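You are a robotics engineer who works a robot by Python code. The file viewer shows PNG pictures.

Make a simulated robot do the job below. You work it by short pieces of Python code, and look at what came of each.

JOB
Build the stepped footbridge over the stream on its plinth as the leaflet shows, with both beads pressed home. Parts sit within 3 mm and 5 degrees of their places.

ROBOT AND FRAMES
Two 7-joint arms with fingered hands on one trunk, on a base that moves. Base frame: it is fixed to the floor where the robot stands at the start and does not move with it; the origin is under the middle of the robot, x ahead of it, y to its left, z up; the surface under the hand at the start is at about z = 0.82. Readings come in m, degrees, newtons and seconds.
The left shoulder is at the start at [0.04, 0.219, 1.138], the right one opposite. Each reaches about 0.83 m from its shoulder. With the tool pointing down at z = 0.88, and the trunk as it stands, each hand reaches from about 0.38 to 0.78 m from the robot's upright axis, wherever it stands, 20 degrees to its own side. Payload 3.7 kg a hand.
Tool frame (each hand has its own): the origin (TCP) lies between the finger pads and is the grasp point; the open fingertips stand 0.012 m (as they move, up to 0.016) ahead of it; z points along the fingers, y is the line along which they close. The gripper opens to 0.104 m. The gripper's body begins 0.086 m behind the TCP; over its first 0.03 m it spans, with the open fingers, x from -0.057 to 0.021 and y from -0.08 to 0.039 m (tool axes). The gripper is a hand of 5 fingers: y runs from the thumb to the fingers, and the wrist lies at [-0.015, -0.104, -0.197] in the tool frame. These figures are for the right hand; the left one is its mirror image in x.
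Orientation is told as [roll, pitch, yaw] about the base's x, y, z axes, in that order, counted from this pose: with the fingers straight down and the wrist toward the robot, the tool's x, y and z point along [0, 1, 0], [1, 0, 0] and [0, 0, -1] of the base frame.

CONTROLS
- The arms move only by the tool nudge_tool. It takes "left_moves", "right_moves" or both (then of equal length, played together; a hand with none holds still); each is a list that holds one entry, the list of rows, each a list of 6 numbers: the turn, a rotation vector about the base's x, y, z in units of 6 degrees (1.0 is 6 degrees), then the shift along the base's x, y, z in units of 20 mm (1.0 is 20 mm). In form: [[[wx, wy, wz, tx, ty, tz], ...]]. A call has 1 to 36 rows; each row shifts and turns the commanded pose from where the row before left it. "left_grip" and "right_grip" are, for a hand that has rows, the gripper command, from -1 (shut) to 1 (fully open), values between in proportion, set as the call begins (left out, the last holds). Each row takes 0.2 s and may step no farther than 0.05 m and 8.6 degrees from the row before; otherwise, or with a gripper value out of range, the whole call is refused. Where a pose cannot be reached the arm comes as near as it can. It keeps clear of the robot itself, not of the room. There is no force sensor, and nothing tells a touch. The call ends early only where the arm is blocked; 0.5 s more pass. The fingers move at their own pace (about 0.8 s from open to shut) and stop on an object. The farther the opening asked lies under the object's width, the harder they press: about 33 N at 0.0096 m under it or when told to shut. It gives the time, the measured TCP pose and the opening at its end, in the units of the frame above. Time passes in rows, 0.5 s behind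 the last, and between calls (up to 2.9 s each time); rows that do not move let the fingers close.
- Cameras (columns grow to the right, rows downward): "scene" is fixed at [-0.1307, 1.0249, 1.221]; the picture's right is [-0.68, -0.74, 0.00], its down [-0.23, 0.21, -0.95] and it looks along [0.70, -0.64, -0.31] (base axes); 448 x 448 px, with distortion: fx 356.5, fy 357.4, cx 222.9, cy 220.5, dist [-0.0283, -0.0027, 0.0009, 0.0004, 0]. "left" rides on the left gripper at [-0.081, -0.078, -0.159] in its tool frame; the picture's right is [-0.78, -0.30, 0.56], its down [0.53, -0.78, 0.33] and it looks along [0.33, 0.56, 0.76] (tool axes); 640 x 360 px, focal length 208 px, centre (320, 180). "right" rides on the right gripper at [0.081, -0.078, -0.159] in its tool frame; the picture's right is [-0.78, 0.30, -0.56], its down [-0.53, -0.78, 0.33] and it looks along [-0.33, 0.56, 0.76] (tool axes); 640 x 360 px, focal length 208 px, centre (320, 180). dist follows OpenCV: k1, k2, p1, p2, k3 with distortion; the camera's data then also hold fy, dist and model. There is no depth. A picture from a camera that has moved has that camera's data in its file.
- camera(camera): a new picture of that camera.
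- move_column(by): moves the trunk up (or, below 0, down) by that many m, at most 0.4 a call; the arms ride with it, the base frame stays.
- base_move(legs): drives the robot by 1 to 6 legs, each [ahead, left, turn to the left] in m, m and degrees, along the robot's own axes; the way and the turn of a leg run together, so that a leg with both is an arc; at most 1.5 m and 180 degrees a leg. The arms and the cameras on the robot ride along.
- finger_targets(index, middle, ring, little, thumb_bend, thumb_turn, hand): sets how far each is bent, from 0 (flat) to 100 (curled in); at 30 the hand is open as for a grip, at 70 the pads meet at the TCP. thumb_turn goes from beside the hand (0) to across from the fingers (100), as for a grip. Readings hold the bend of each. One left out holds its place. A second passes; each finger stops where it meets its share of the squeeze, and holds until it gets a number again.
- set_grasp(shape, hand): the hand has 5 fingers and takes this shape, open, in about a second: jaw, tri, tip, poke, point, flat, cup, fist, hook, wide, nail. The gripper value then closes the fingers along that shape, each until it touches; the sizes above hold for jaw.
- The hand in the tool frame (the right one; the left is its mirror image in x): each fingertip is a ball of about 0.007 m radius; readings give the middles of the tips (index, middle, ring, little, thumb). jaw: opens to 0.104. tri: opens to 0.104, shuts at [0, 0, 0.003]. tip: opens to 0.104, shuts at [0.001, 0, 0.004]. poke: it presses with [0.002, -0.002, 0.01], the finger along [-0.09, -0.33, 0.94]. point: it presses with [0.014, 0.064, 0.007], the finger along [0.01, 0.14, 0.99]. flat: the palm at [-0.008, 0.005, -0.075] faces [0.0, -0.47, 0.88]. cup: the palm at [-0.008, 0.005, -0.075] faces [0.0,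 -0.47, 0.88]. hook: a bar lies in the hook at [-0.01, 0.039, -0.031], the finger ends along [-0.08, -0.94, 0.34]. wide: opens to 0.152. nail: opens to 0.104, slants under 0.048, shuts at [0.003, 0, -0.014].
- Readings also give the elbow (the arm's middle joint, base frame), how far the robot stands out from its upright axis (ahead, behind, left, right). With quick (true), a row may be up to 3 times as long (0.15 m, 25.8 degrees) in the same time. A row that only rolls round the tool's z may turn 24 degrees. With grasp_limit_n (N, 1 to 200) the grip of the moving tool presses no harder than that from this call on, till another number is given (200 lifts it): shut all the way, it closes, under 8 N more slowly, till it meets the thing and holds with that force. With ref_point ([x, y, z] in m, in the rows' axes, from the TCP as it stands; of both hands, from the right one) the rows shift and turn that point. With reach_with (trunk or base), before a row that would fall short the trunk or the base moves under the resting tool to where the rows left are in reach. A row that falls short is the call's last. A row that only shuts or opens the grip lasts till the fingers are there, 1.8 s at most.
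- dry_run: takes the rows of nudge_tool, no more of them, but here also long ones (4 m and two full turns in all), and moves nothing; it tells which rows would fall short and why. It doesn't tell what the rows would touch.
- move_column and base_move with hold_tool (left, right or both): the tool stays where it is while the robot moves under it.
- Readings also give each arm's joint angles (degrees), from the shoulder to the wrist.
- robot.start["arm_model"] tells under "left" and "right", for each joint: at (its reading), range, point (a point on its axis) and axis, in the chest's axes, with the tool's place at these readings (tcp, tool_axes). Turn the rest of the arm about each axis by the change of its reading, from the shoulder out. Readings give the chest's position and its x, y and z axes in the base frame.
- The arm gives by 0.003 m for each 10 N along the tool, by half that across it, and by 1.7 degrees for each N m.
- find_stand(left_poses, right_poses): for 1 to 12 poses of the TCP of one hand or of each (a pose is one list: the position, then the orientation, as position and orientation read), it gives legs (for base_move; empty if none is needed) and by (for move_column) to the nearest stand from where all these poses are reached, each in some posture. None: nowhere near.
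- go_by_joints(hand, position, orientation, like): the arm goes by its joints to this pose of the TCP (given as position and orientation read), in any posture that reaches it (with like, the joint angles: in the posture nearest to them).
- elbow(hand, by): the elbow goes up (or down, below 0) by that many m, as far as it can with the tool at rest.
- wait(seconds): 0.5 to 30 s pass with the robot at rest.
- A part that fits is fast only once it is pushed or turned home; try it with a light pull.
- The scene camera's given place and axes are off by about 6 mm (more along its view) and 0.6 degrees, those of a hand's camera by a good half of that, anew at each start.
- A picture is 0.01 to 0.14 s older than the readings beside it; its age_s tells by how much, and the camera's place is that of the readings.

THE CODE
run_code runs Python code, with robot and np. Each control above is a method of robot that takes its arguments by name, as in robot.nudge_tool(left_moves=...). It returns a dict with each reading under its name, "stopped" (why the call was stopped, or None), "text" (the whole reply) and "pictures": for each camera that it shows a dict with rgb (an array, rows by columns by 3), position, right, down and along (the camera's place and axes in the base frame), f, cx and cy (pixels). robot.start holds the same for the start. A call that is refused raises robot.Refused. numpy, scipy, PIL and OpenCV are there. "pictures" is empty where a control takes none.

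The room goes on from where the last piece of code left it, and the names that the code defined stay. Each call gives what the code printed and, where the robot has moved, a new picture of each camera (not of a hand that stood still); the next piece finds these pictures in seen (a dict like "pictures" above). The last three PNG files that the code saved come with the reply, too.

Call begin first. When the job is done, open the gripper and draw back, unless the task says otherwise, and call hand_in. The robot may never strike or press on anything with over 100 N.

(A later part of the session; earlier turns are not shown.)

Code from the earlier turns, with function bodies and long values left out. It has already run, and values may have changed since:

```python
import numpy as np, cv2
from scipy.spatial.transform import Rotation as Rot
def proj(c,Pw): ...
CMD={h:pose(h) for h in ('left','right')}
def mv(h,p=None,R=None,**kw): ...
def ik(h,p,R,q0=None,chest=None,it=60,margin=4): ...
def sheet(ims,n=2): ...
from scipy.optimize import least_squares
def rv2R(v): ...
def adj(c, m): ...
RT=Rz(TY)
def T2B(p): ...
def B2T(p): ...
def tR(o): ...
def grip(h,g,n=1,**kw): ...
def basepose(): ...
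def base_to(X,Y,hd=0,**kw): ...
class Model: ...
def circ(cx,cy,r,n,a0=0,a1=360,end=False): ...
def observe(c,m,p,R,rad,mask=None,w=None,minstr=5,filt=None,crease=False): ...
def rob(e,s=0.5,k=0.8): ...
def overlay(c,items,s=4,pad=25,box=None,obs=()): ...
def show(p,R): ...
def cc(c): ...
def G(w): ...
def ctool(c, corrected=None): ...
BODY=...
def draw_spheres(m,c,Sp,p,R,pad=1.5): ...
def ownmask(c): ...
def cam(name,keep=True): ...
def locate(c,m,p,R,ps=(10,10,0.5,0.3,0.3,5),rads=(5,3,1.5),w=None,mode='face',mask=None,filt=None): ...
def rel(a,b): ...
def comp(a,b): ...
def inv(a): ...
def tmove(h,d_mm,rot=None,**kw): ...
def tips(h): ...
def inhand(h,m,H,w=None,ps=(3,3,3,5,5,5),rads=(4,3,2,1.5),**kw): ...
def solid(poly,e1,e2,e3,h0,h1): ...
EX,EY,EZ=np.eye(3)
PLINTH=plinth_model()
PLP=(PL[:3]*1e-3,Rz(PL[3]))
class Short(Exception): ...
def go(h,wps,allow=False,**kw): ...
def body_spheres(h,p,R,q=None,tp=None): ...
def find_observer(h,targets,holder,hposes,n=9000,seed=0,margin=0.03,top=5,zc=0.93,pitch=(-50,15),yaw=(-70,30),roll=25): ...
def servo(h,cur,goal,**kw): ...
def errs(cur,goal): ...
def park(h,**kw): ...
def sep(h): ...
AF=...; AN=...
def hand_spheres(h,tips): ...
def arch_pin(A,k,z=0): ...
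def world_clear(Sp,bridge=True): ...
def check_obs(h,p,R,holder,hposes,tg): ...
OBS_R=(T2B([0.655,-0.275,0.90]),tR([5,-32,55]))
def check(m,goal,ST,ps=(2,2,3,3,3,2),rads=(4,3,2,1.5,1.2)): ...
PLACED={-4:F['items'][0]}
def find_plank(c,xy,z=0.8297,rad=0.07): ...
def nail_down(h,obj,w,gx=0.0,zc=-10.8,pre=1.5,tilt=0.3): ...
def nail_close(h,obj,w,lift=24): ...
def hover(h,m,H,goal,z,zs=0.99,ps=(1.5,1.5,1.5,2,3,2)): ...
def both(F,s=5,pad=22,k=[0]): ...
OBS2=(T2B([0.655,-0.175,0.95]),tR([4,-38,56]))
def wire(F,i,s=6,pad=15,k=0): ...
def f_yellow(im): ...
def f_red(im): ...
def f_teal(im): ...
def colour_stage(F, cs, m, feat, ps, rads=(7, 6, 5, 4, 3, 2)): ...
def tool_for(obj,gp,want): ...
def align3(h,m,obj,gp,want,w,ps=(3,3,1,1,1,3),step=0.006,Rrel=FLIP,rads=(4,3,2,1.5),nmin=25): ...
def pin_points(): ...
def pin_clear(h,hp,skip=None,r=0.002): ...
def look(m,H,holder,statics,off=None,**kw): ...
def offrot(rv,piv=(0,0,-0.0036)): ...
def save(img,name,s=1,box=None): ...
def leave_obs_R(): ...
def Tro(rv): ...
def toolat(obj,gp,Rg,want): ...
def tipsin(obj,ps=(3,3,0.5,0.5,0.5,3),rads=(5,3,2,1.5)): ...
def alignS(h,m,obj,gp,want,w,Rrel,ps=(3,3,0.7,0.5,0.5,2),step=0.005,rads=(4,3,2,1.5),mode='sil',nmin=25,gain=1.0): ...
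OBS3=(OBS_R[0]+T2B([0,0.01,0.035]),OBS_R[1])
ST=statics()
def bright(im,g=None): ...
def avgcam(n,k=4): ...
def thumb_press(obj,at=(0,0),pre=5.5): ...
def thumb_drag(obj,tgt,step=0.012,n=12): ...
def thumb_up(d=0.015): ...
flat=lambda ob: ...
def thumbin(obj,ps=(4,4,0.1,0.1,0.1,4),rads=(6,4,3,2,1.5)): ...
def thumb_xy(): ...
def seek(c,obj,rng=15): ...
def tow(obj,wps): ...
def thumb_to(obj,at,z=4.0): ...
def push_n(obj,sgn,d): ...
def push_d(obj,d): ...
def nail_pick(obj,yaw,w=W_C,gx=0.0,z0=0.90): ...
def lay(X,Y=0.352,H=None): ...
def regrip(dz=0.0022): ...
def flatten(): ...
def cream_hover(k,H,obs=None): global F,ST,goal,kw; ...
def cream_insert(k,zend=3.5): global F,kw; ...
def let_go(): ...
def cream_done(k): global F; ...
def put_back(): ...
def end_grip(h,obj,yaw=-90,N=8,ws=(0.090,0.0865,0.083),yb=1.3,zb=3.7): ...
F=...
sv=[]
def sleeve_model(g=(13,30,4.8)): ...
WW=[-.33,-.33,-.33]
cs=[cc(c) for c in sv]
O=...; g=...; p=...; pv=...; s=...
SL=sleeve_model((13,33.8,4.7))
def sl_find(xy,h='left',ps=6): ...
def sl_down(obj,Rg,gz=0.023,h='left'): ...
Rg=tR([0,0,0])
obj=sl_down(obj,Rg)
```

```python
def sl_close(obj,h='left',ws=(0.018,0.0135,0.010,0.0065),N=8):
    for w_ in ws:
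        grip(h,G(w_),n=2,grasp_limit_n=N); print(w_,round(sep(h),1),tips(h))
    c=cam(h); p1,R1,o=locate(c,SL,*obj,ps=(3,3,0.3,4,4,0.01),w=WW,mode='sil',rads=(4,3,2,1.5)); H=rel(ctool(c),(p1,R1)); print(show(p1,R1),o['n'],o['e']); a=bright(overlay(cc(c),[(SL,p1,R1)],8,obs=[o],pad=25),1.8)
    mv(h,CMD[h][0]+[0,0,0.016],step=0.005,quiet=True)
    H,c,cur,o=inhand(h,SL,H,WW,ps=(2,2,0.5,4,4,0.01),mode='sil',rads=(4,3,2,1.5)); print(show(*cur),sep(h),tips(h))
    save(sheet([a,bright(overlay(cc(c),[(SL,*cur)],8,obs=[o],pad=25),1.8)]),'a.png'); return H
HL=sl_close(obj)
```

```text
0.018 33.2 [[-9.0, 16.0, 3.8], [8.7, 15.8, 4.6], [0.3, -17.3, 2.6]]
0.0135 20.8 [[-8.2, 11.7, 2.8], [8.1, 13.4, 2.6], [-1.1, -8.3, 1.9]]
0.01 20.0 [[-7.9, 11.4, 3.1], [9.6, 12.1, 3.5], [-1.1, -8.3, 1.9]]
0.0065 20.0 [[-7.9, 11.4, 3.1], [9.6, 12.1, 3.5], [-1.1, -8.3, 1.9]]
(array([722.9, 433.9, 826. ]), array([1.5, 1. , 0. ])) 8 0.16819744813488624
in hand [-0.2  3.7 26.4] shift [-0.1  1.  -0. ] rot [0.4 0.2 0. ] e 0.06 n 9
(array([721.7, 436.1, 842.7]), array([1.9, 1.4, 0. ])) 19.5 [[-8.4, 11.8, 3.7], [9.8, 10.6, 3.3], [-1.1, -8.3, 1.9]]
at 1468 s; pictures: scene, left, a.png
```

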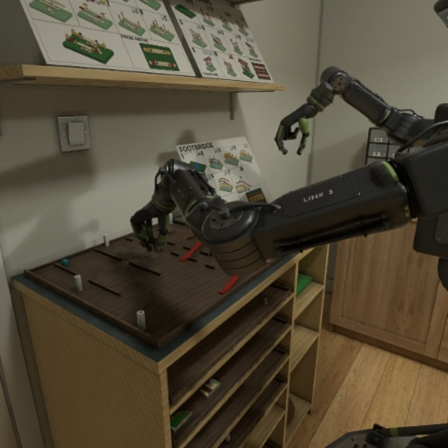

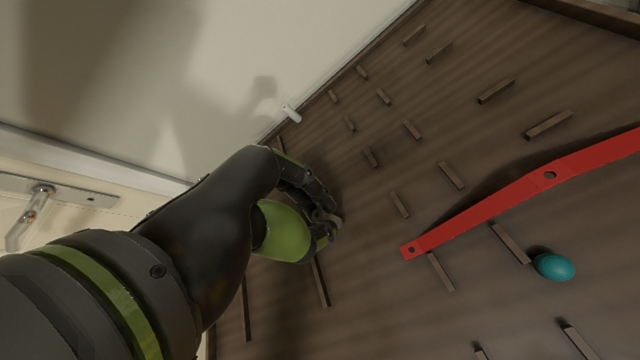

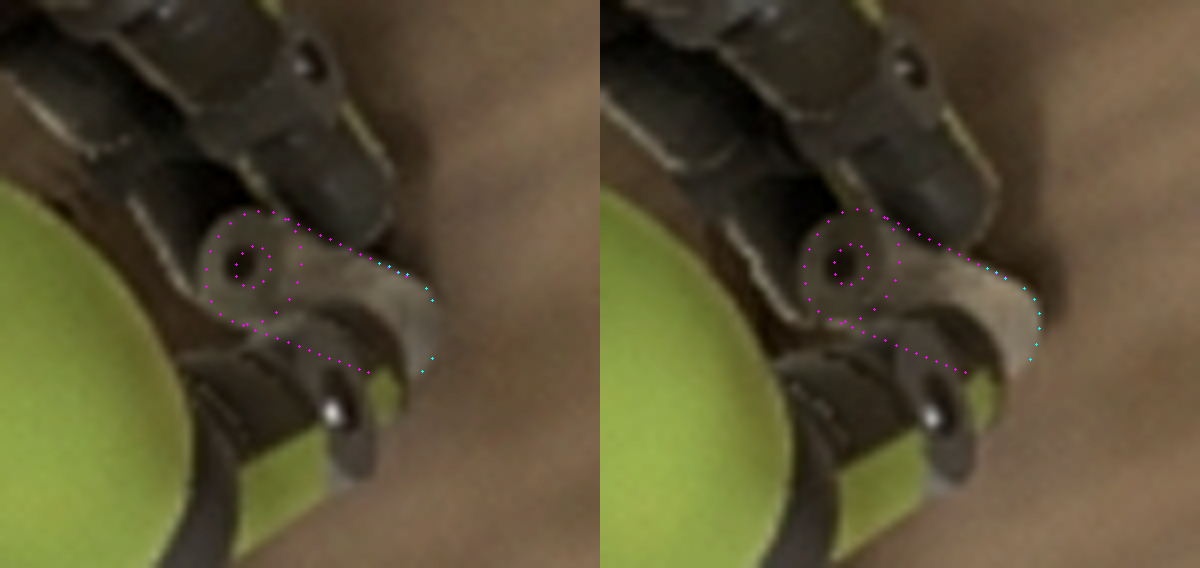

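```python
_ownmask=ownmask; THUMBONLY={'left':False,'right':False}
def ownmask(c):
    if 'mask' in c: return c['mask']
    h=c['name']
    if not THUMBONLY.get(h): return _ownmask(c)
    m=np.zeros((360,640),np.uint8); B=BODY.copy()
    if h=='left': B[:,0]=643-B[:,0]; B[:,1]+=12; B[B[:,0]<5,0]=0
    cv2.fillPoly(m,[B],1); Sp=hand_spheres(h,c['tips'])[-20:].copy(); Sp[:,3]-=0.001
    draw_spheres(m,cc(c),Sp,*ctool(c)); c['mask']=m; return m
THUMBONLY['left']=True
def upright(cur,p):
    z=cur[1][:,2]; v=np.cross(z,EZ); return p,rv2R(v*np.arcsin(min(1,np.linalg.norm(v)))/max(np.linalg.norm(v),1e-9))@cur[1]
def perr(cur,p):
    return np.round(RT.T@(cur[0]-p)*1000,2),np.round(np.degrees((RT.T@cur[1][:,2])[:2]),1)
go('left',[(T2B([0.72,0.435,0.90]),CMD['left'][1]),(T2B([0.62,0.44,0.98]),tR([0,0,0]))],step=0.02); park('left',step=0.025)
H2,c,cur,o=inhand('left',SL,HL,WW,ps=(2,2,0.5,3,3,0.01),mode='sil',rads=(3,2,1.5)); print(sep('left'),tips('left'))
save(bright(overlay(cc(c),[(SL,*cur)],8,obs=[o],pad=25),1.3),'b.png')
base_to(0.0,-0.12,0)
```

```text
left t=1470.1 [0.5168 0.5591 0.9785] [ 0.  -0.2 11.5] err mm [-2.1  3.4 -1.5] deg [ 0.  -0.2 -0.1] w 0.0088
left t=1472.0 [0.4712 0.558  1.0569] [ 0.   0.4 11. ] err mm [-0.2  3.3 -3.1] deg [-0.1  0.4 -0.2] w 0.0094
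in hand [ 1.1  3.  26.4] shift [ 1.3 -0.7 -0. ] rot [ 2.1  0.7 -0. ] e 0.17 n 39
19.55 [[-8.2, 11.0, 3.2], [9.1, 12.1, 2.7], [0.2, -8.0, 2.3]]
base (array([-0.0018, -0.1199]), -0.6999999999999993) t 1474.9 [0.574, 0.355, 0.499, 0.547]
at 1475 s; pictures: scene, right, left, b.png
```

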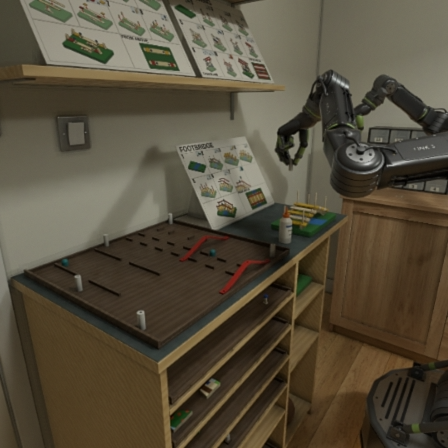

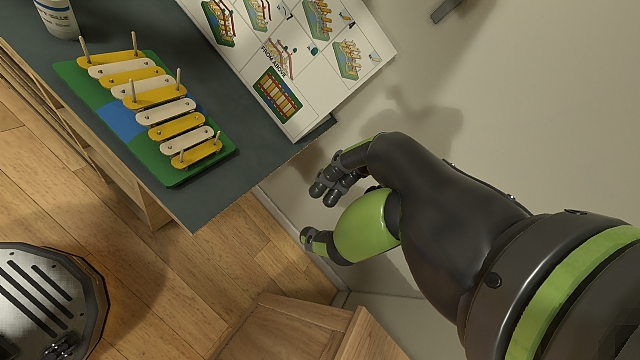

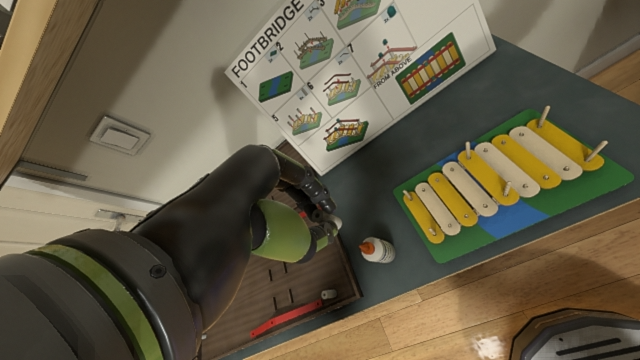

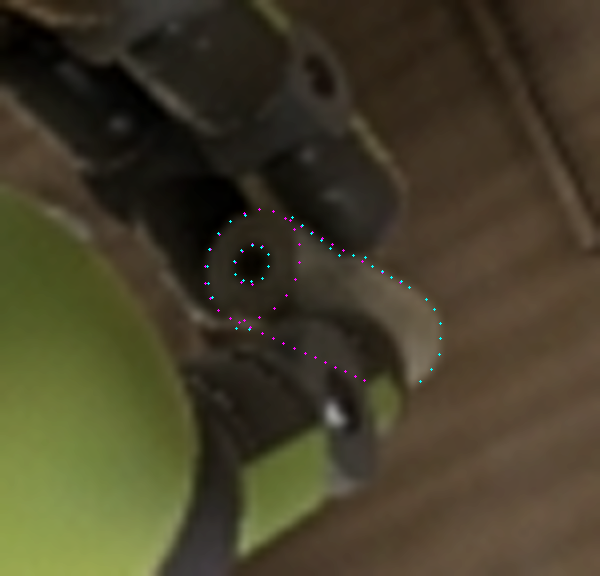

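```python
SLV={}
def statics(): return [(PLINTH,*PLP),AF,AN]+list(PLACED.values())+list(SLV.values())
SPS=(1,1,0.7,2,2,0.01)
def sl_hover(A,k,H,Rh=None,h='left'):
    global F,ST,tip
    ST=statics(); tip=arch_pin(A,k,50); Rh=tR([0,0,0]) if Rh is None else Rh
    cur=comp((np.zeros(3),Rh),H); g=upright(cur,tip+[0,0,0.014]); hp=comp(g,inv(H))
    go(h,[(np.r_[hp[0][:2],1.02],hp[1]),hp],step=0.02,ang=6,quiet=True)
    F=look(SL,H,h,ST,ps=(2,2,1,3,3,0.01),rads=(3,2,1.5,1.2)); F=look(SL,F['H'],h,ST,ps=SPS); print(perr(F['cur'],tip),sep(h))
    save(sheet([bright(wire(F,0,pad=35,s=8),1.5),bright(wire(F,1,pad=35,s=8),1.5)]),'a.png')
go('right',[(T2B([0.62,-0.33,1.0]),tR([5,-20,45])),(OBS2[0]+[0,0,0.03],OBS2[1]),(OBS2[0]+[0,0,0.008],OBS2[1])],step=0.025)
sl_hover(AF,4,H2)
```

```text
right t=1478.9 [ 0.6767 -0.0401  0.9593] [  4.4 -38.2  67.5] err mm [-0.1 -0.4  1.3] deg [0.3 0.2 0.1] w 0.026
 hand shift [-1.3 -1.1 -0.1] [ 1.5 -1.2 -0.1] e 0.24 [40, 35]
 hand shift [-0.1 -0.1 -0.1] [ 0.4 -0.1 -0. ] e 0.24 [39, 35]
(array([ 1.01, -0.71, 14.42]), array([2.2, 1.3])) 19.5
at 1482 s; pictures: scene, right, left, a.png
```

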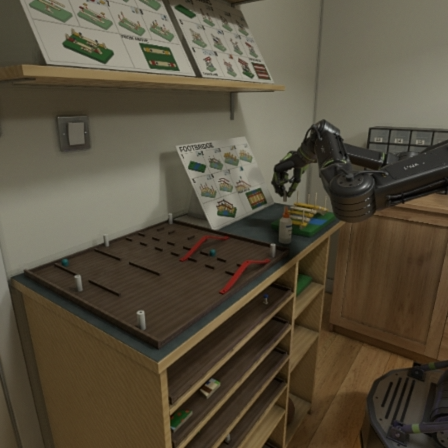

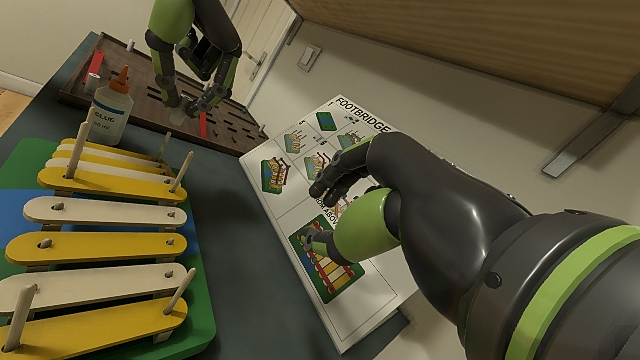

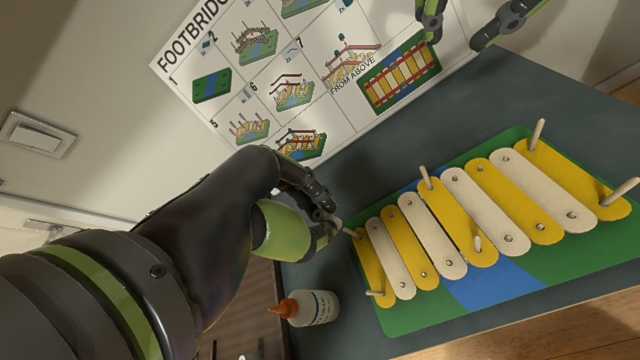

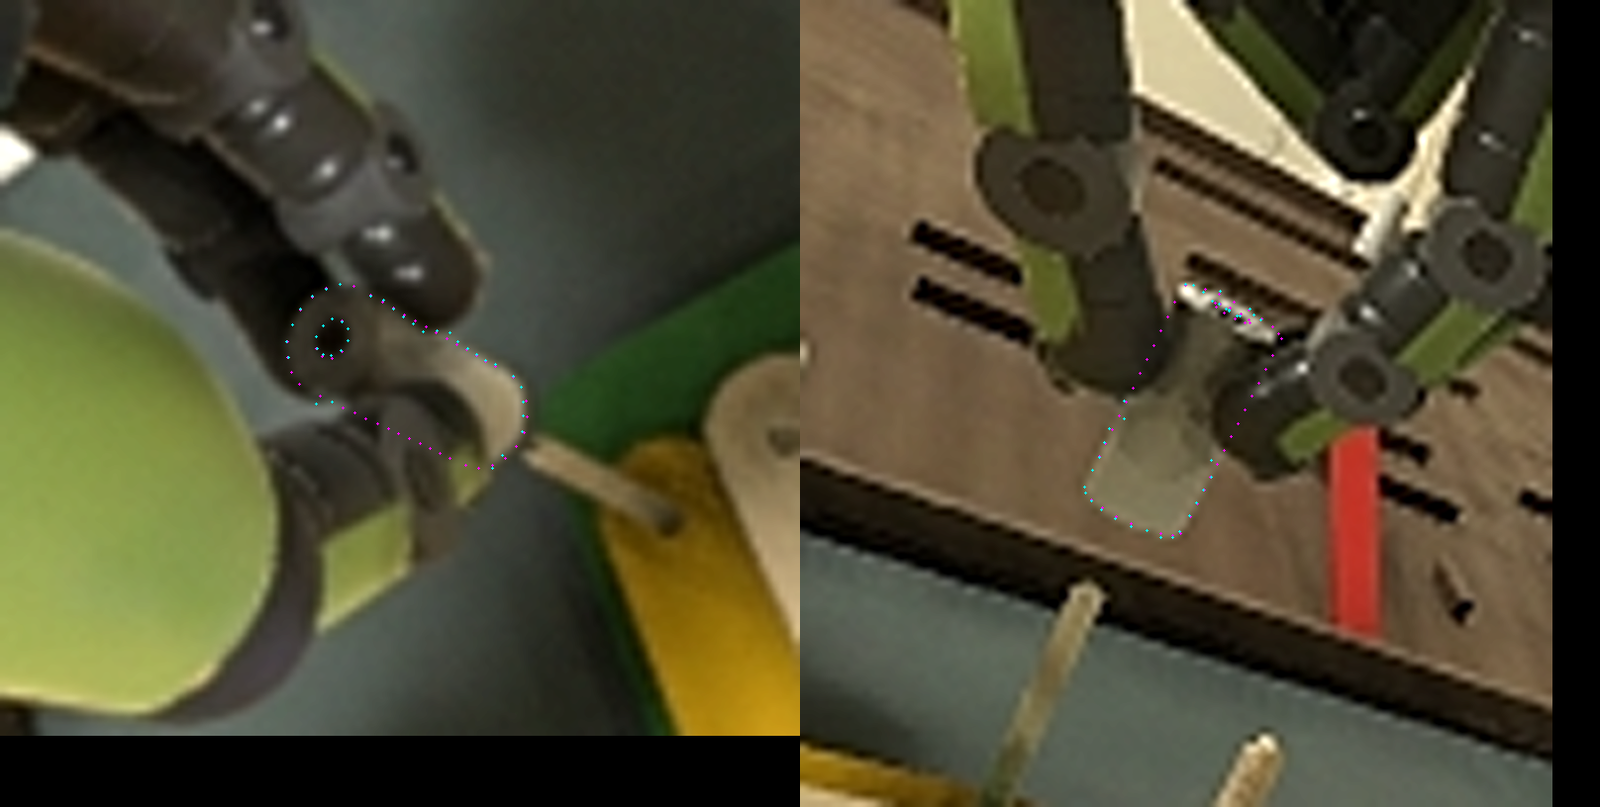

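```python
def sl_insert(h='left',m=None,depth=9,tol=0.45,ps=None,show_=True):
    global F
    m=m or SL; ps=ps or SPS
    def step(z,g):
        global F
        e,tl=perr(F['cur'],tip); cur=F['cur']; tgt=upright(cur,tip+RT@np.r_[e[:2]*(1-g),z]*1e-3)
        D=Rot.from_matrix(tgt[1]@cur[1].T).as_rotvec()*(0.7 if g>0 else 0)
        servo(h,cur,(tgt[0],rv2R(D)@cur[1]),quiet=True,step=0.004); F=look(m,F['H'],h,ST,ps=ps,verbose=False)
    step(5,0.9)
    for i in range(10):
        e,tl=perr(F['cur'],tip); print('  ',e,tl,F['dH'],F['n'][0][0],F['n'][1][0])
        if np.abs(e[:2]).max()<tol and abs(e[2]-1.5)<1.1 and np.abs(tl).max()<2: break
        step(1.7,0.6)
    else: return False
    H0=F['H']; lag=0; ok=False
    for i in range(12):
        z0=e[2]
        if z0<-depth: ok=True; break
        mv(h,CMD[h][0]-[0,0,0.0015]-RT@np.r_[e[:2]*0.3e-3,0],quiet=True,step=0.002); F=look(m,F['H'],h,ST,ps=ps,verbose=False); e,tl=perr(F['cur'],tip); lag=max(0,lag+1.5-(z0-e[2]))
        sl=np.round((F['H'][0]-H0[0])*1000,1); print('  down',e,tl,'slip',sl,'lag %.1f'%lag)
        if lag>2.4 or np.abs(tl).max()>5: break
    if show_: save(sheet([bright(wire(F,0,pad=35,s=8),1.5),bright(wire(F,1,pad=35,s=8),1.5)]),'a.png')
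    return ok
ok=sl_insert(); print(ok)
```

```text
[-0.1  -0.6   6.02] [1.2 0.4] (array([0.2, 0.2, 0.3]), array([0.1, 0.1, 0. ])) 39 31
   [ 0.12 -0.03  1.56] [0.3 0.2] (array([-0.1, -0.1, -0. ]), array([0., 0., 0.])) 39 26
  down [ 0.95  0.12 -0.37] [0.2 0. ] slip [0.2 0.1 0.2] lag 0.0
  down [ 0.52 -0.03 -1.99] [0.3 0.3] slip [0.  0.1 0.1] lag 0.0
  down [ 0.38  0.02 -3.23] [-0.   0.4] slip [-0.1  0.3  0.1] lag 0.3
  down [ 0.39 -0.1  -4.85] [0.  0.5] slip [-0.1  0.1  0. ] lag 0.1
  down [ 0.16 -0.13 -6.51] [0.2 0.2] slip [-0.  -0.   0.1] lag 0.0
  down [ 0.01 -0.08 -7.13] [-0.6  0.8] slip [-0.3  0.4 -0.1] lag 0.9
  down [-0.37 -0.63 -9.8 ] [0.8 1.4] slip [-0.5 -0.2  0.3] lag 0.0
True
at 1487 s; pictures: scene, left, a.png
```

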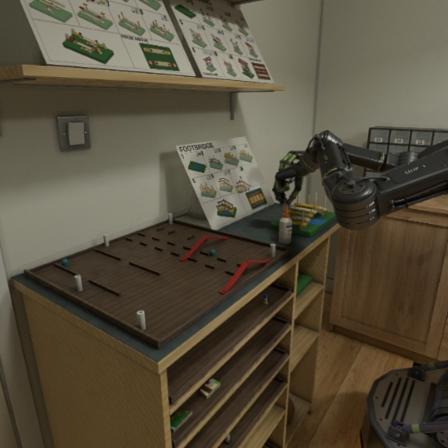

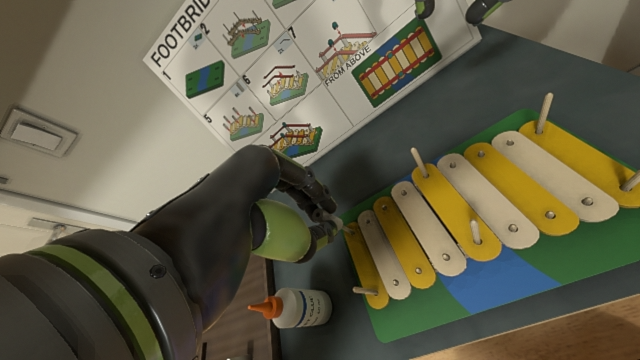

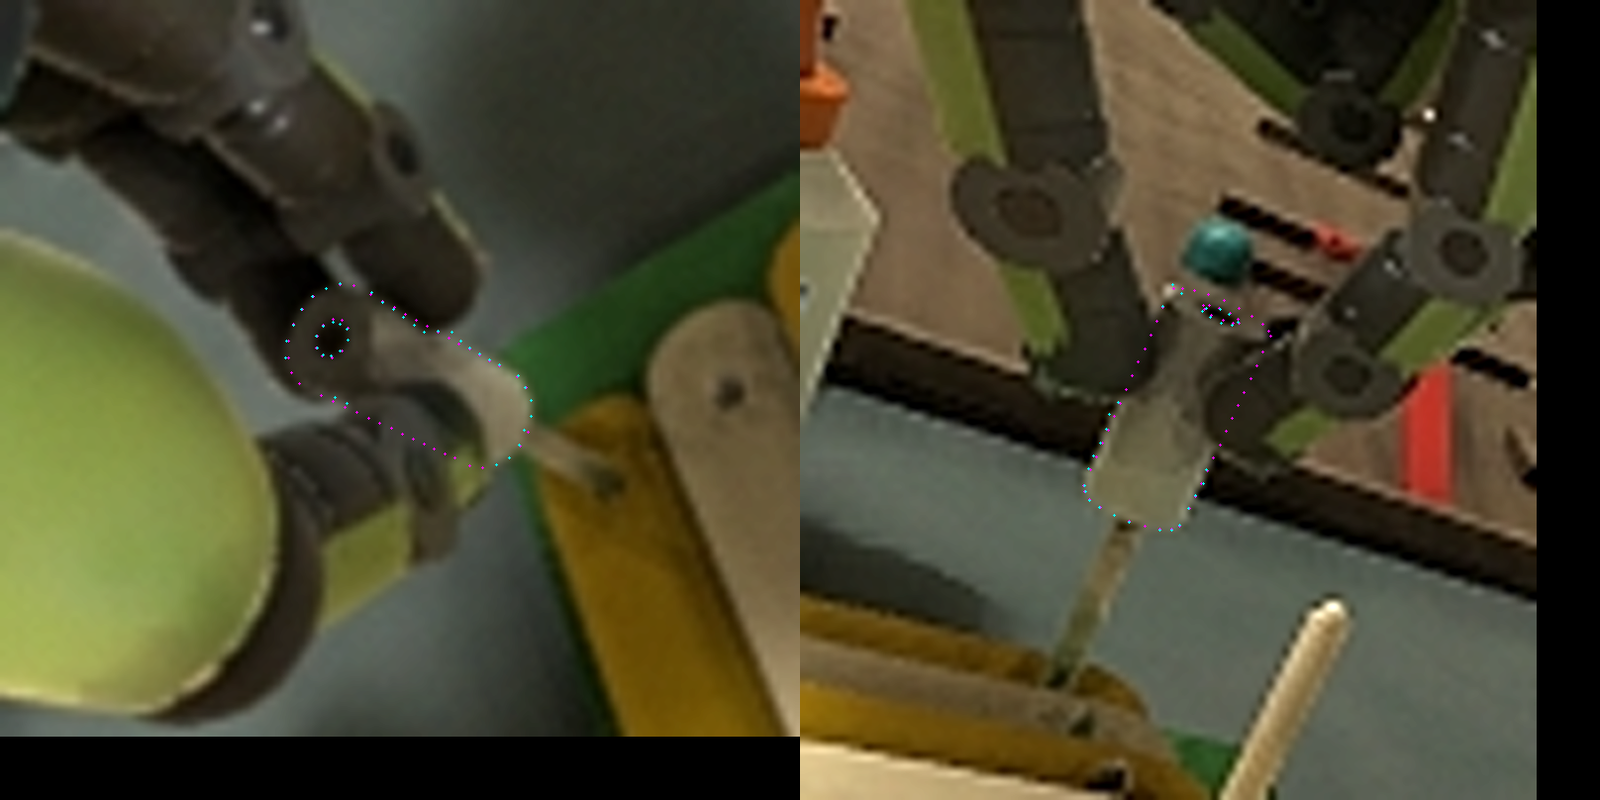

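```python
def sl_release(A,k,h='left'):
    global F
    grip(h,G(0.024),n=3); print(sep(h))
    mv(h,CMD[h][0]+[0,0,0.03],step=0.01,quiet=True)
    g=(arch_pin(A,k,3.6),RT.copy()); tb=THUMBONLY[h]; THUMBONLY[h]=False
    F=check(SL,g,ST,ps=(1,1,3,1.5,1.5,0.01),rads=(3,2,1.5,1.2)); THUMBONLY[h]=tb
    save(sheet([bright(wire(F,0,pad=35,s=7),1.3),bright(wire(F,1,pad=35,s=7),1.3)]),'b.png')
    e=errs(F['cur'],g)[0]
    if abs(e[2])>1.5: raise Short('sleeve not down')
    SLV[('F' if A is AF else 'N',k)]=(SL,*g)
sl_release(AF,4)
```

```text
38.2
check (array([ 0.34, -0.72,  0.11]), array([0.8 , 0.21, 0.  ])) e 0.23 [45, 34]
at 1490 s; pictures: scene, left, b.png
```

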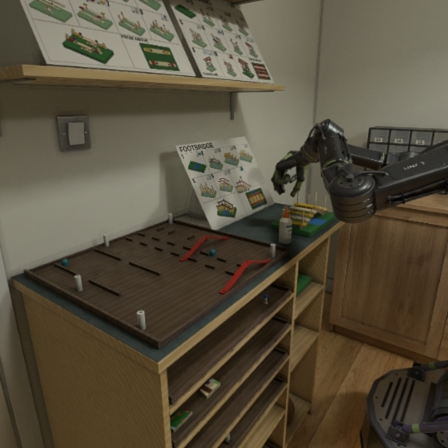

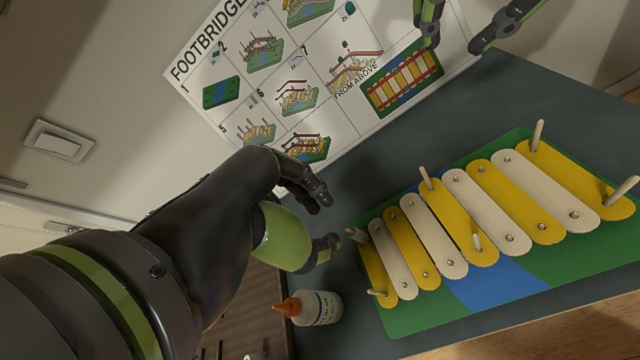

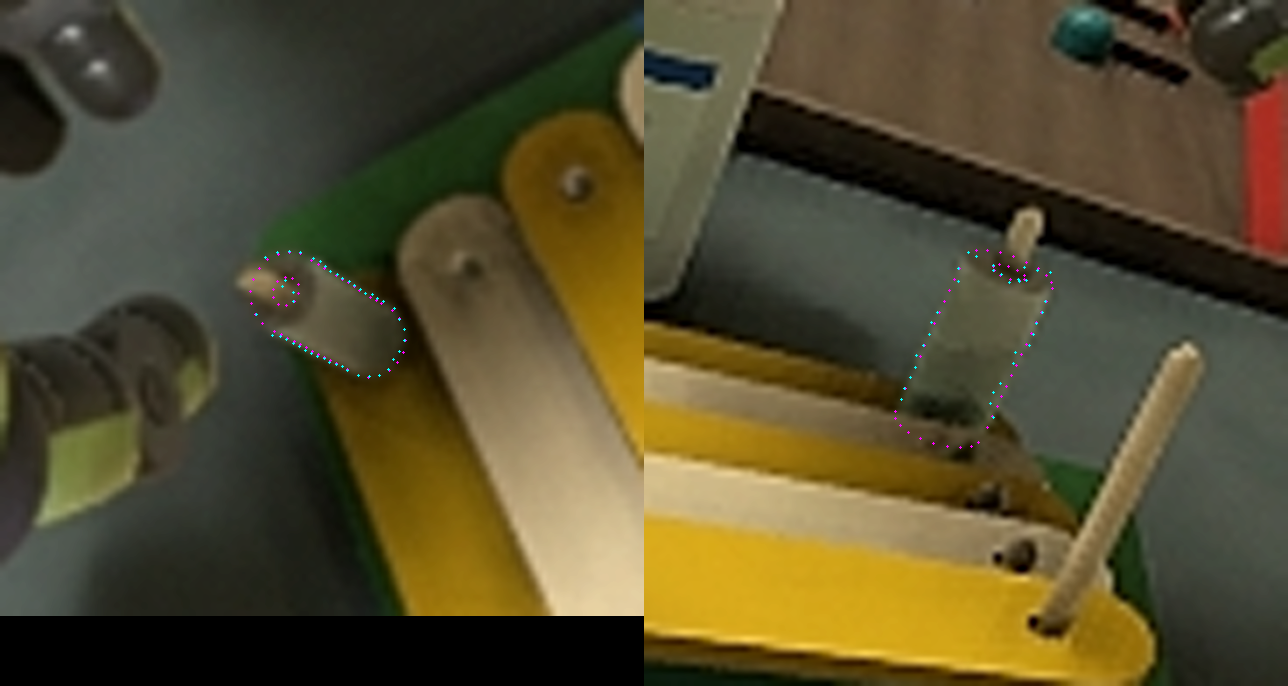

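```python
import inspect
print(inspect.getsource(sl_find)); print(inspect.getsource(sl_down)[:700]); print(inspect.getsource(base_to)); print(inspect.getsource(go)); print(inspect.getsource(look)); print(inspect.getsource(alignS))
mv('right',CMD['right'][0]+[0,0,0.04]); leave_obs_R(); park('left')
print(basepose())
```

```text
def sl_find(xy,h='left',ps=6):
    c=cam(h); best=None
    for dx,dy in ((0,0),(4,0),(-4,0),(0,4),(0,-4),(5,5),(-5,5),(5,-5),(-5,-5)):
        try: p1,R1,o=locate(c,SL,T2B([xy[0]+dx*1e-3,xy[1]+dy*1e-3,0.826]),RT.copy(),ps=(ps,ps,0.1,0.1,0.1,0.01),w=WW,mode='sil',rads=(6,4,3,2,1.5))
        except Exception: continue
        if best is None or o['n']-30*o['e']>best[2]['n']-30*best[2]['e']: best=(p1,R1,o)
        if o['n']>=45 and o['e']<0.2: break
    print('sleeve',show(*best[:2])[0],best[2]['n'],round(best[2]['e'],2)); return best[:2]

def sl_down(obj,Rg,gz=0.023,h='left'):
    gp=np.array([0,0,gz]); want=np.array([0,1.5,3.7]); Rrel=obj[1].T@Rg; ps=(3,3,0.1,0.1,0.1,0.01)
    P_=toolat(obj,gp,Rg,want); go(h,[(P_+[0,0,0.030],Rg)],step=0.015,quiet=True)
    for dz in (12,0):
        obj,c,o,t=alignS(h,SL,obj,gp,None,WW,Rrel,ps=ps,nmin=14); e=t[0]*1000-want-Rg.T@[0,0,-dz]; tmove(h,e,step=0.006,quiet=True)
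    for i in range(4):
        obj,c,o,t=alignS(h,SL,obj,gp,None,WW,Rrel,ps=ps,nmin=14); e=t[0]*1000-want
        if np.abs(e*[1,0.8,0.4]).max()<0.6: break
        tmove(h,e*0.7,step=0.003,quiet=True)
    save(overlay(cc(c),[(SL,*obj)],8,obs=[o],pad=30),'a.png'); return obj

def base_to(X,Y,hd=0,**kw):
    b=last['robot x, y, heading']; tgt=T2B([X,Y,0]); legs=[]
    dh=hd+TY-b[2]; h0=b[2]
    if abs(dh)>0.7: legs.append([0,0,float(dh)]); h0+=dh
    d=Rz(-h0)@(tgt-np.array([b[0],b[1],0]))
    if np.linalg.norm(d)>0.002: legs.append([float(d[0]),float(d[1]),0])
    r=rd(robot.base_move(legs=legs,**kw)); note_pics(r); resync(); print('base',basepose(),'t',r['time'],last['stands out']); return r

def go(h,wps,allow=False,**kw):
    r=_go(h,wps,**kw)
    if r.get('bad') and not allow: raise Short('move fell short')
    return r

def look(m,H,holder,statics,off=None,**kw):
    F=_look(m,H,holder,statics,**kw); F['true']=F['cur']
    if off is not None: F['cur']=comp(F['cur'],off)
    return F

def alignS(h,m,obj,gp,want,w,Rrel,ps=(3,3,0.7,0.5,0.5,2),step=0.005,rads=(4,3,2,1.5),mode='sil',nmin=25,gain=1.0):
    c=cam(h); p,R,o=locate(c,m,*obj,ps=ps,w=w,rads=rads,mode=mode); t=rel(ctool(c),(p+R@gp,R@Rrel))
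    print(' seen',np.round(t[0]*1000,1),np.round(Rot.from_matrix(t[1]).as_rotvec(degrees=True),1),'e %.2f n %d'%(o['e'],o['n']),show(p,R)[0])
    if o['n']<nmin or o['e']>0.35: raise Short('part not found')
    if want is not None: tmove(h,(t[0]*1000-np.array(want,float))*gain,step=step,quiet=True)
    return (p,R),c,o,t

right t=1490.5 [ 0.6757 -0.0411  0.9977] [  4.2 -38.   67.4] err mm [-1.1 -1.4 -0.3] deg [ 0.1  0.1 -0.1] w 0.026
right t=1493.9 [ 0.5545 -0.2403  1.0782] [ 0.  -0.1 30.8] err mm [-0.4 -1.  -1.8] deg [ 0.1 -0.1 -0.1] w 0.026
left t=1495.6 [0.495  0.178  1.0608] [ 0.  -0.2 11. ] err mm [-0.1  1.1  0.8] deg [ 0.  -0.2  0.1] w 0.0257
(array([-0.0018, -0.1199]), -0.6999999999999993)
at 1496 s; pictures: scene, right, left
```

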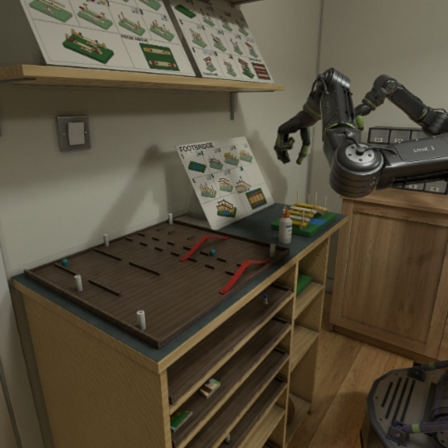

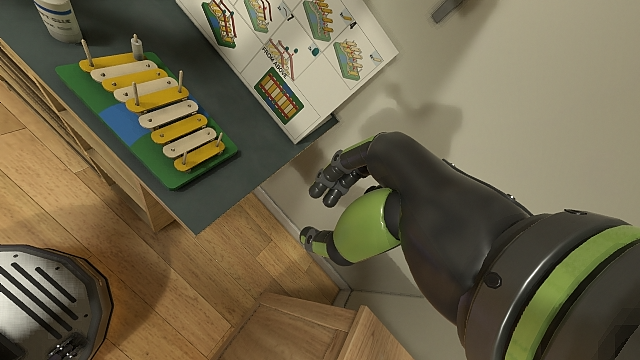

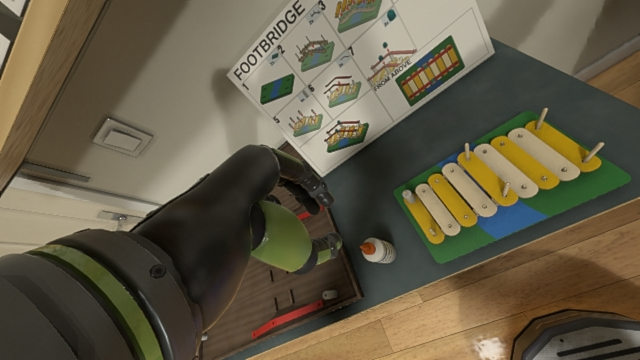

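```python
Rg=tR([0,0,0])
for z in (0.98,0.895,0.85):
    p=T2B([0.495,0.229,z]); q,e=ik('left',p,Rg); Sp=body_spheres('left',p,Rg,q); print(np.round(q),e,{k:round(v,3) for k,v in world_clear(Sp).items()})
grip('left',G(0.026),n=2,grasp_limit_n=200)
go('left',[(T2B([0.495,0.229,1.0]),Rg),(T2B([0.495,0.229,0.895]),Rg)],step=0.03)
obj=sl_find([0.495,0.229])
c=cam('left'); save(bright(overlay(cc(c),[(SL,*obj)],6,pad=50),1.5),'a.png')
```

```text
[ 53.  70. -38. 110.  64. -79.  33.] 0.0002918066738479815 {'table': np.float64(0.147), 'tray': np.float64(0.104), 'bottle': np.float64(0.098), 'bridge': np.float64(0.183), 'leaflet': np.float64(0.264), 'wall': np.float64(0.399), 'shelf': np.float64(0.228), 'scenecam': np.float64(0.546), 'cabinet': np.float64(0.853), 'drawers': np.float64(0.889)}
[ 43.  71. -42. 110.  56. -66.  36.] 0.0001177337285705294 {'table': np.float64(0.062), 'tray': np.float64(0.019), 'bottle': np.float64(0.086), 'bridge': np.float64(0.15), 'leaflet': np.float64(0.22), 'wall': np.float64(0.399), 'shelf': np.float64(0.279), 'scenecam': np.float64(0.546), 'cabinet': np.float64(0.852), 'drawers': np.float64(0.89)}
[ 38.  70. -45. 108.  52. -59.  38.] 1.643228980502061e-06 {'table': np.float64(0.017), 'tray': np.float64(-0.026), 'bottle': np.float64(0.075), 'bridge': np.float64(0.122), 'leaflet': np.float64(0.197), 'wall': np.float64(0.399), 'shelf': np.float64(0.311), 'scenecam': np.float64(0.551), 'cabinet': np.float64(0.851), 'drawers': np.float64(0.889)}
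left t=1498.5 [0.4387 0.3274 0.8939] [-0.1  0.  11.4] err mm [-0.1  3.5 -1.1] deg [-0.1 -0.  -0.2] w 0.0276
sleeve [495.4 225.1 826. ] 55 0.17
at 1499 s; pictures: scene, left, a.png
```

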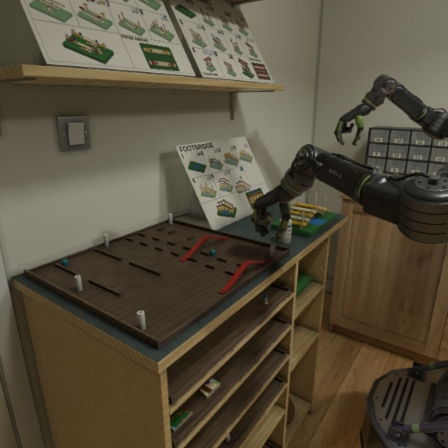

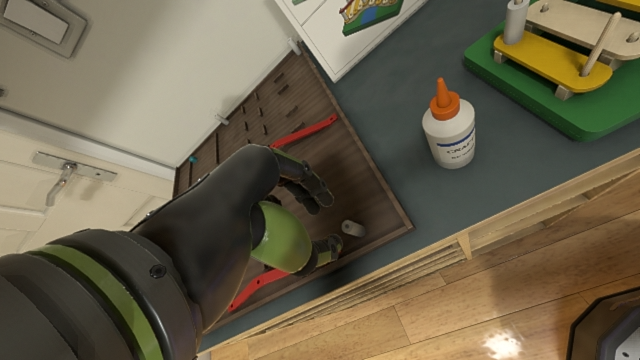

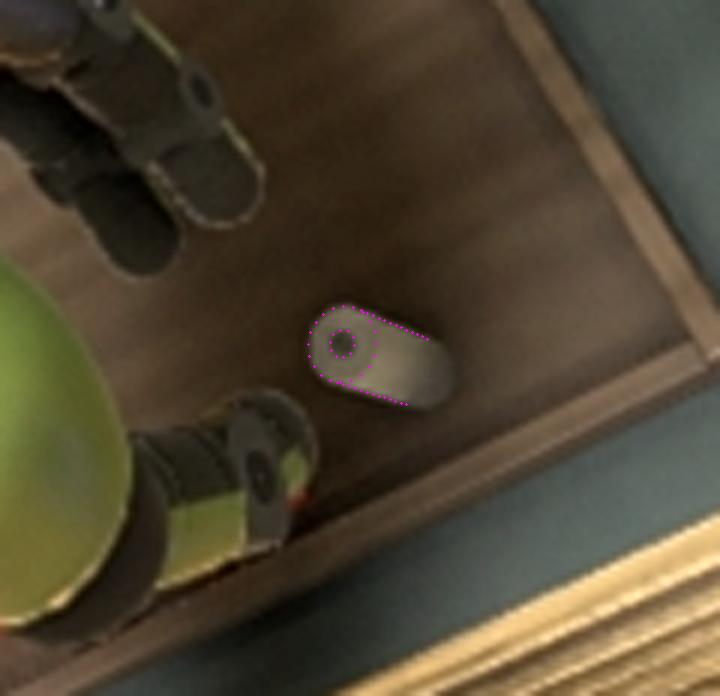

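```python
obj=sl_down(obj,Rg)
```

```text
seen [-2.5 -1.2 33.1] [ 0.1  0.1 -0.1] e 0.15 n 56 [494.9 224.1 826. ]
 seen [ 0.1  1.5 15.9] [-0.1  0.1 -0.2] e 0.15 n 52 [492.7 224.1 826. ]
 seen [-0.2  0.6  3.9] [-0.1  0.1 -0.1] e 0.20 n 56 [493.9 224.1 826. ]
 seen [0.7 1.4 4. ] [-0.1  0.1 -0.1] e 0.17 n 56 [494.7 224.9 826. ]
 seen [0.7 1.8 4.5] [-0.1  0.2 -0. ] e 0.20 n 56 [493.1 226.1 826. ]
 seen [0.3 2.1 4.8] [-0.1  0.2 -0.2] e 0.22 n 56 [494.6 225.  826. ]
at 1502 s; pictures: scene, left, a.png
```

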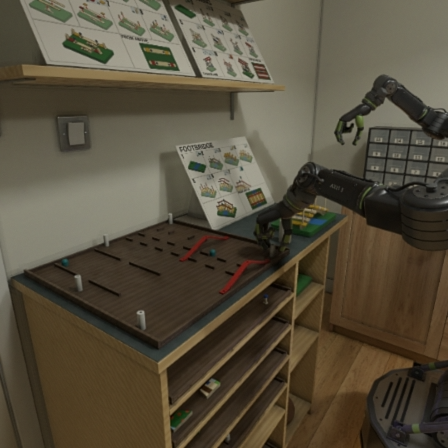

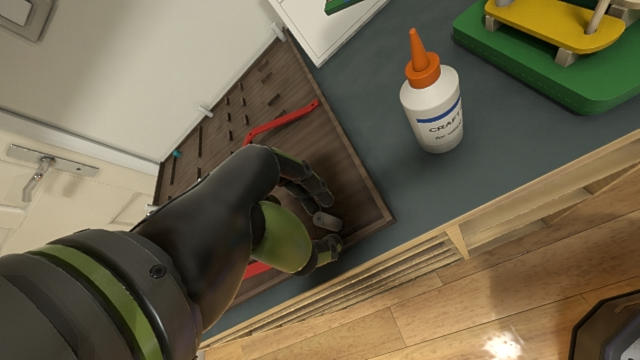

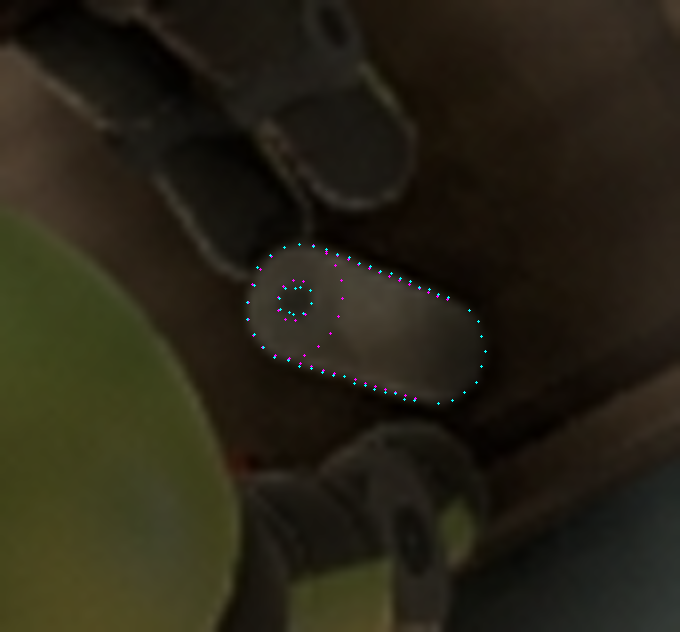

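```python
HL=sl_close(obj)
```

```text
0.018 32.0 [[-7.7, 15.4, 3.8], [8.8, 15.4, 3.9], [-0.1, -16.6, 2.7]]
0.0135 27.9 [[-7.9, 13.7, 4.4], [9.3, 13.3, 3.7], [-0.9, -14.4, 2.9]]
0.01 21.2 [[-8.0, 10.5, 3.8], [8.9, 12.2, 3.1], [0.3, -9.9, 2.0]]
0.0065 20.5 [[-9.4, 10.1, 3.0], [8.8, 11.2, 4.2], [0.3, -9.9, 2.0]]
(array([494.8, 224.1, 826. ]), array([-0.8,  3. , -0. ])) 35 0.19243929506520804
in hand [-1.6  2.1 28. ] shift [-1.2 -0.1  0. ] rot [-0.2 -1.6 -0. ] e 0.15 n 41
(array([495.2, 223.6, 841. ]), array([-2.3,  2.8, -0.1])) 20.7 [[-9.6, 9.9, 4.3], [7.9, 11.1, 3.7], [0.4, -10.2, 2.1]]
at 1508 s; pictures: scene, left, a.png
```

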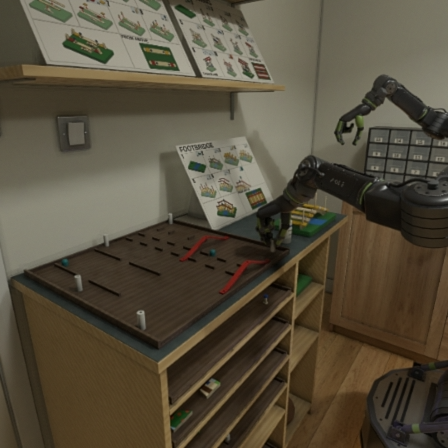

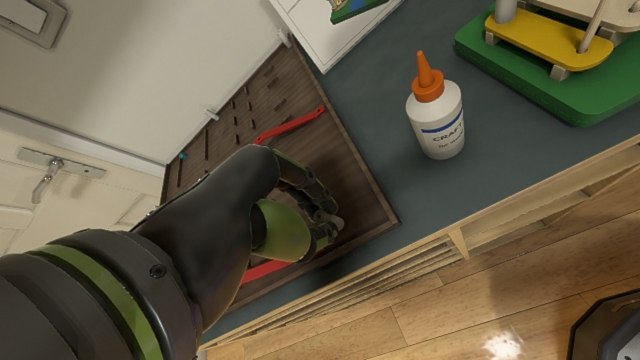

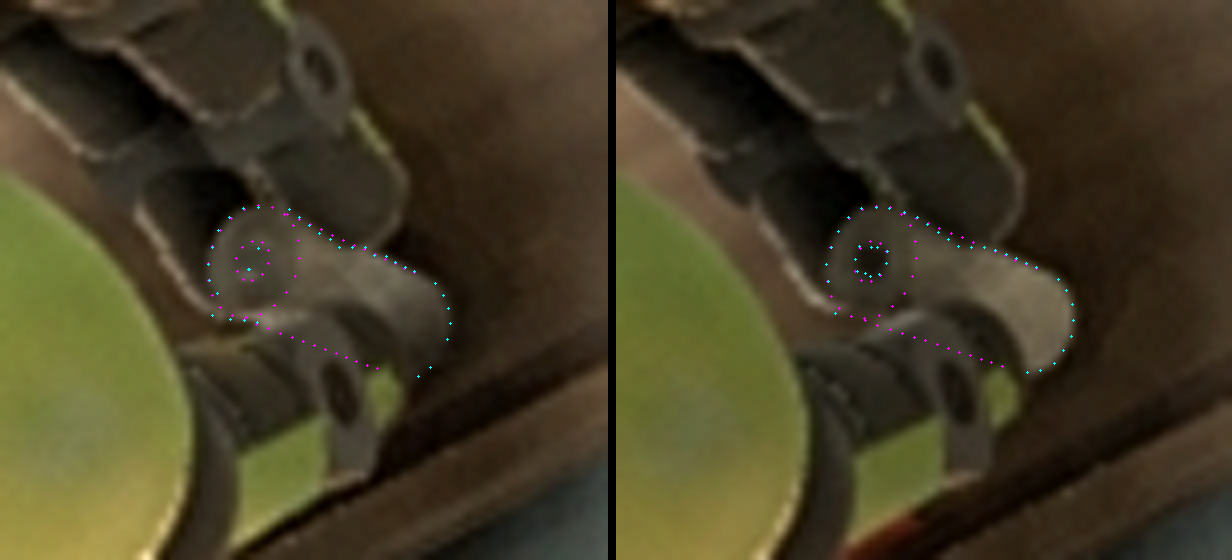

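```python
mv('left',np.r_[CMD['left'][0][:2],0.90],step=0.01,quiet=True); mv('left',np.r_[CMD['left'][0][:2],1.0],step=0.02,quiet=True)
H2,c,cur,o=inhand('left',SL,HL,WW,ps=(2,2,0.5,3,3,0.01),mode='sil',rads=(3,2,1.5)); print(sep('left'))
def obs_opts(A,k,H,opts):
    tp=arch_pin(A,k,50); cur=comp((np.zeros(3),tR([0,0,0])),H)
    hps=[comp(upright(cur,tp+[0,0,dz]),inv(H)) for dz in (0.002,0.014,-0.01)]
    for O in opts: check_obs('right',*O,'left',hps,[tp,tp+[0,0,0.01],tp-[0,0,0.03]])
    return tp,hps
tp,hps=obs_opts(AN,4,H2,[OBS2,(OBS2[0]+[0,0,0.008],OBS2[1]),OBS3,OBS_R])
out=find_observer('right',[tp,tp+[0,0,0.006],tp-[0,0,0.01]],'left',hps,n=9000,zc=0.93)
```

```text
in hand [-0.7  1.  28. ] shift [ 0.9 -1.1  0. ] rot [ 1.8  1.6 -0. ] e 0.15 n 34
19.8
[ 60.  26. -50.  65. 109. -41. -53.] 0.0 cam [ 0.506 -0.271  1.032] bridge 0.016 gap 0.18 uv [[98.0, 108.0], [101.0, 99.0], [90.0, 134.0]] hid [False False False]
[ 61.  26. -50.  65. 108. -41. -51.] 0.0 cam [ 0.506 -0.271  1.04 ] bridge 0.019 gap 0.179 uv [[96.0, 115.0], [99.0, 107.0], [88.0, 140.0]] hid [False False False]
[ 61.  32. -49.  59. 112. -51. -56.] 0.0 cam [ 0.512 -0.353  1.034] bridge 0.053 gap 0.257 uv [[113.0, 60.0], [115.0, 52.0], [109.0, 83.0]] hid [False False False]
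[ 59.  31. -48.  56. 115. -51. -63.] 0.0002 cam [ 0.512 -0.363  0.999] bridge 0.06 gap 0.27 uv [[120.0, 29.0], [122.0, 20.0], [115.0, 54.0]] hid [False False False]
1.45 [0.295 0.093 0.81 ] [ 4.  3. 33.] [ 64. -12. -96.  98.  32. -83.  79.] cam [0.197 0.114 0.978]
1.47 [0.369 0.065 0.806] [ 16. -11.  17.] [ 54.   1. -92. 103.   8. -76.  91.] cam [0.254 0.064 0.964]
1.48 [0.338 0.09  0.809] [23. -8.  0.] [ 53.  -8. -96. 100.   4. -89. 112.] cam [0.235 0.103 0.974]
1.49 [0.37  0.016 0.808] [ 2. -3. 14.] [ 62.  -1. -94. 103.  22. -91.  89.] cam [0.267 0.069 0.965]
1.5 [0.328 0.05  0.821] [12.  6. 33.] [ 63.   1. -89. 103.  39. -76.  73.] cam [0.252 0.057 1.001]
at 1511 s; pictures: scene, left
```

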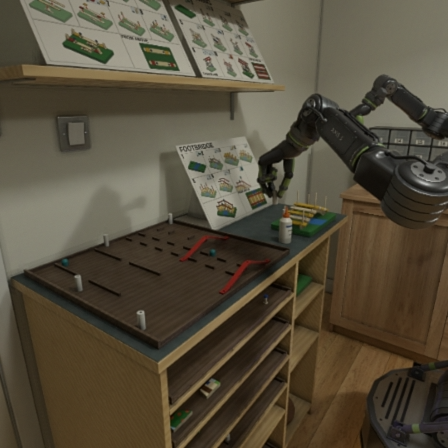

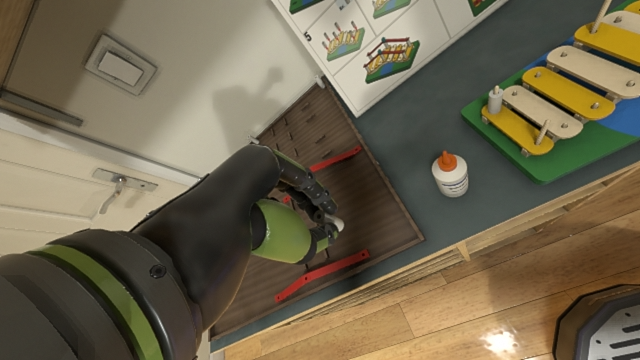

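```python
def to_obs(O,up_=0.03):
    go('right',[(T2B([0.62,-0.33,1.02]),tR([5,-20,45])),(O[0]+[0,0,up_],O[1]),O],step=0.025)
O2=(OBS2[0]+[0,0,0.008],OBS2[1])
to_obs(O2)
sl_hover(AN,4,H2)
```

```text
right t=1515.3 [ 0.6773 -0.0397  0.956 ] [  4.  -38.3  67.7] err mm [ 0.5  0.  -2. ] deg [ 0.3 -0.1  0.1] w 0.026
 hand shift [0.7 0.5 0.9] [-1.5  2.1  0.2] e 0.23 [41, 31]
 hand shift [0.  0.1 0. ] [-0.2  0.1  0. ] e 0.23 [41, 32]
(array([ 2.35,  2.35, 14.2 ]), array([-1.4, -2.2])) 21.35
at 1519 s; pictures: scene, right, left, a.png
```

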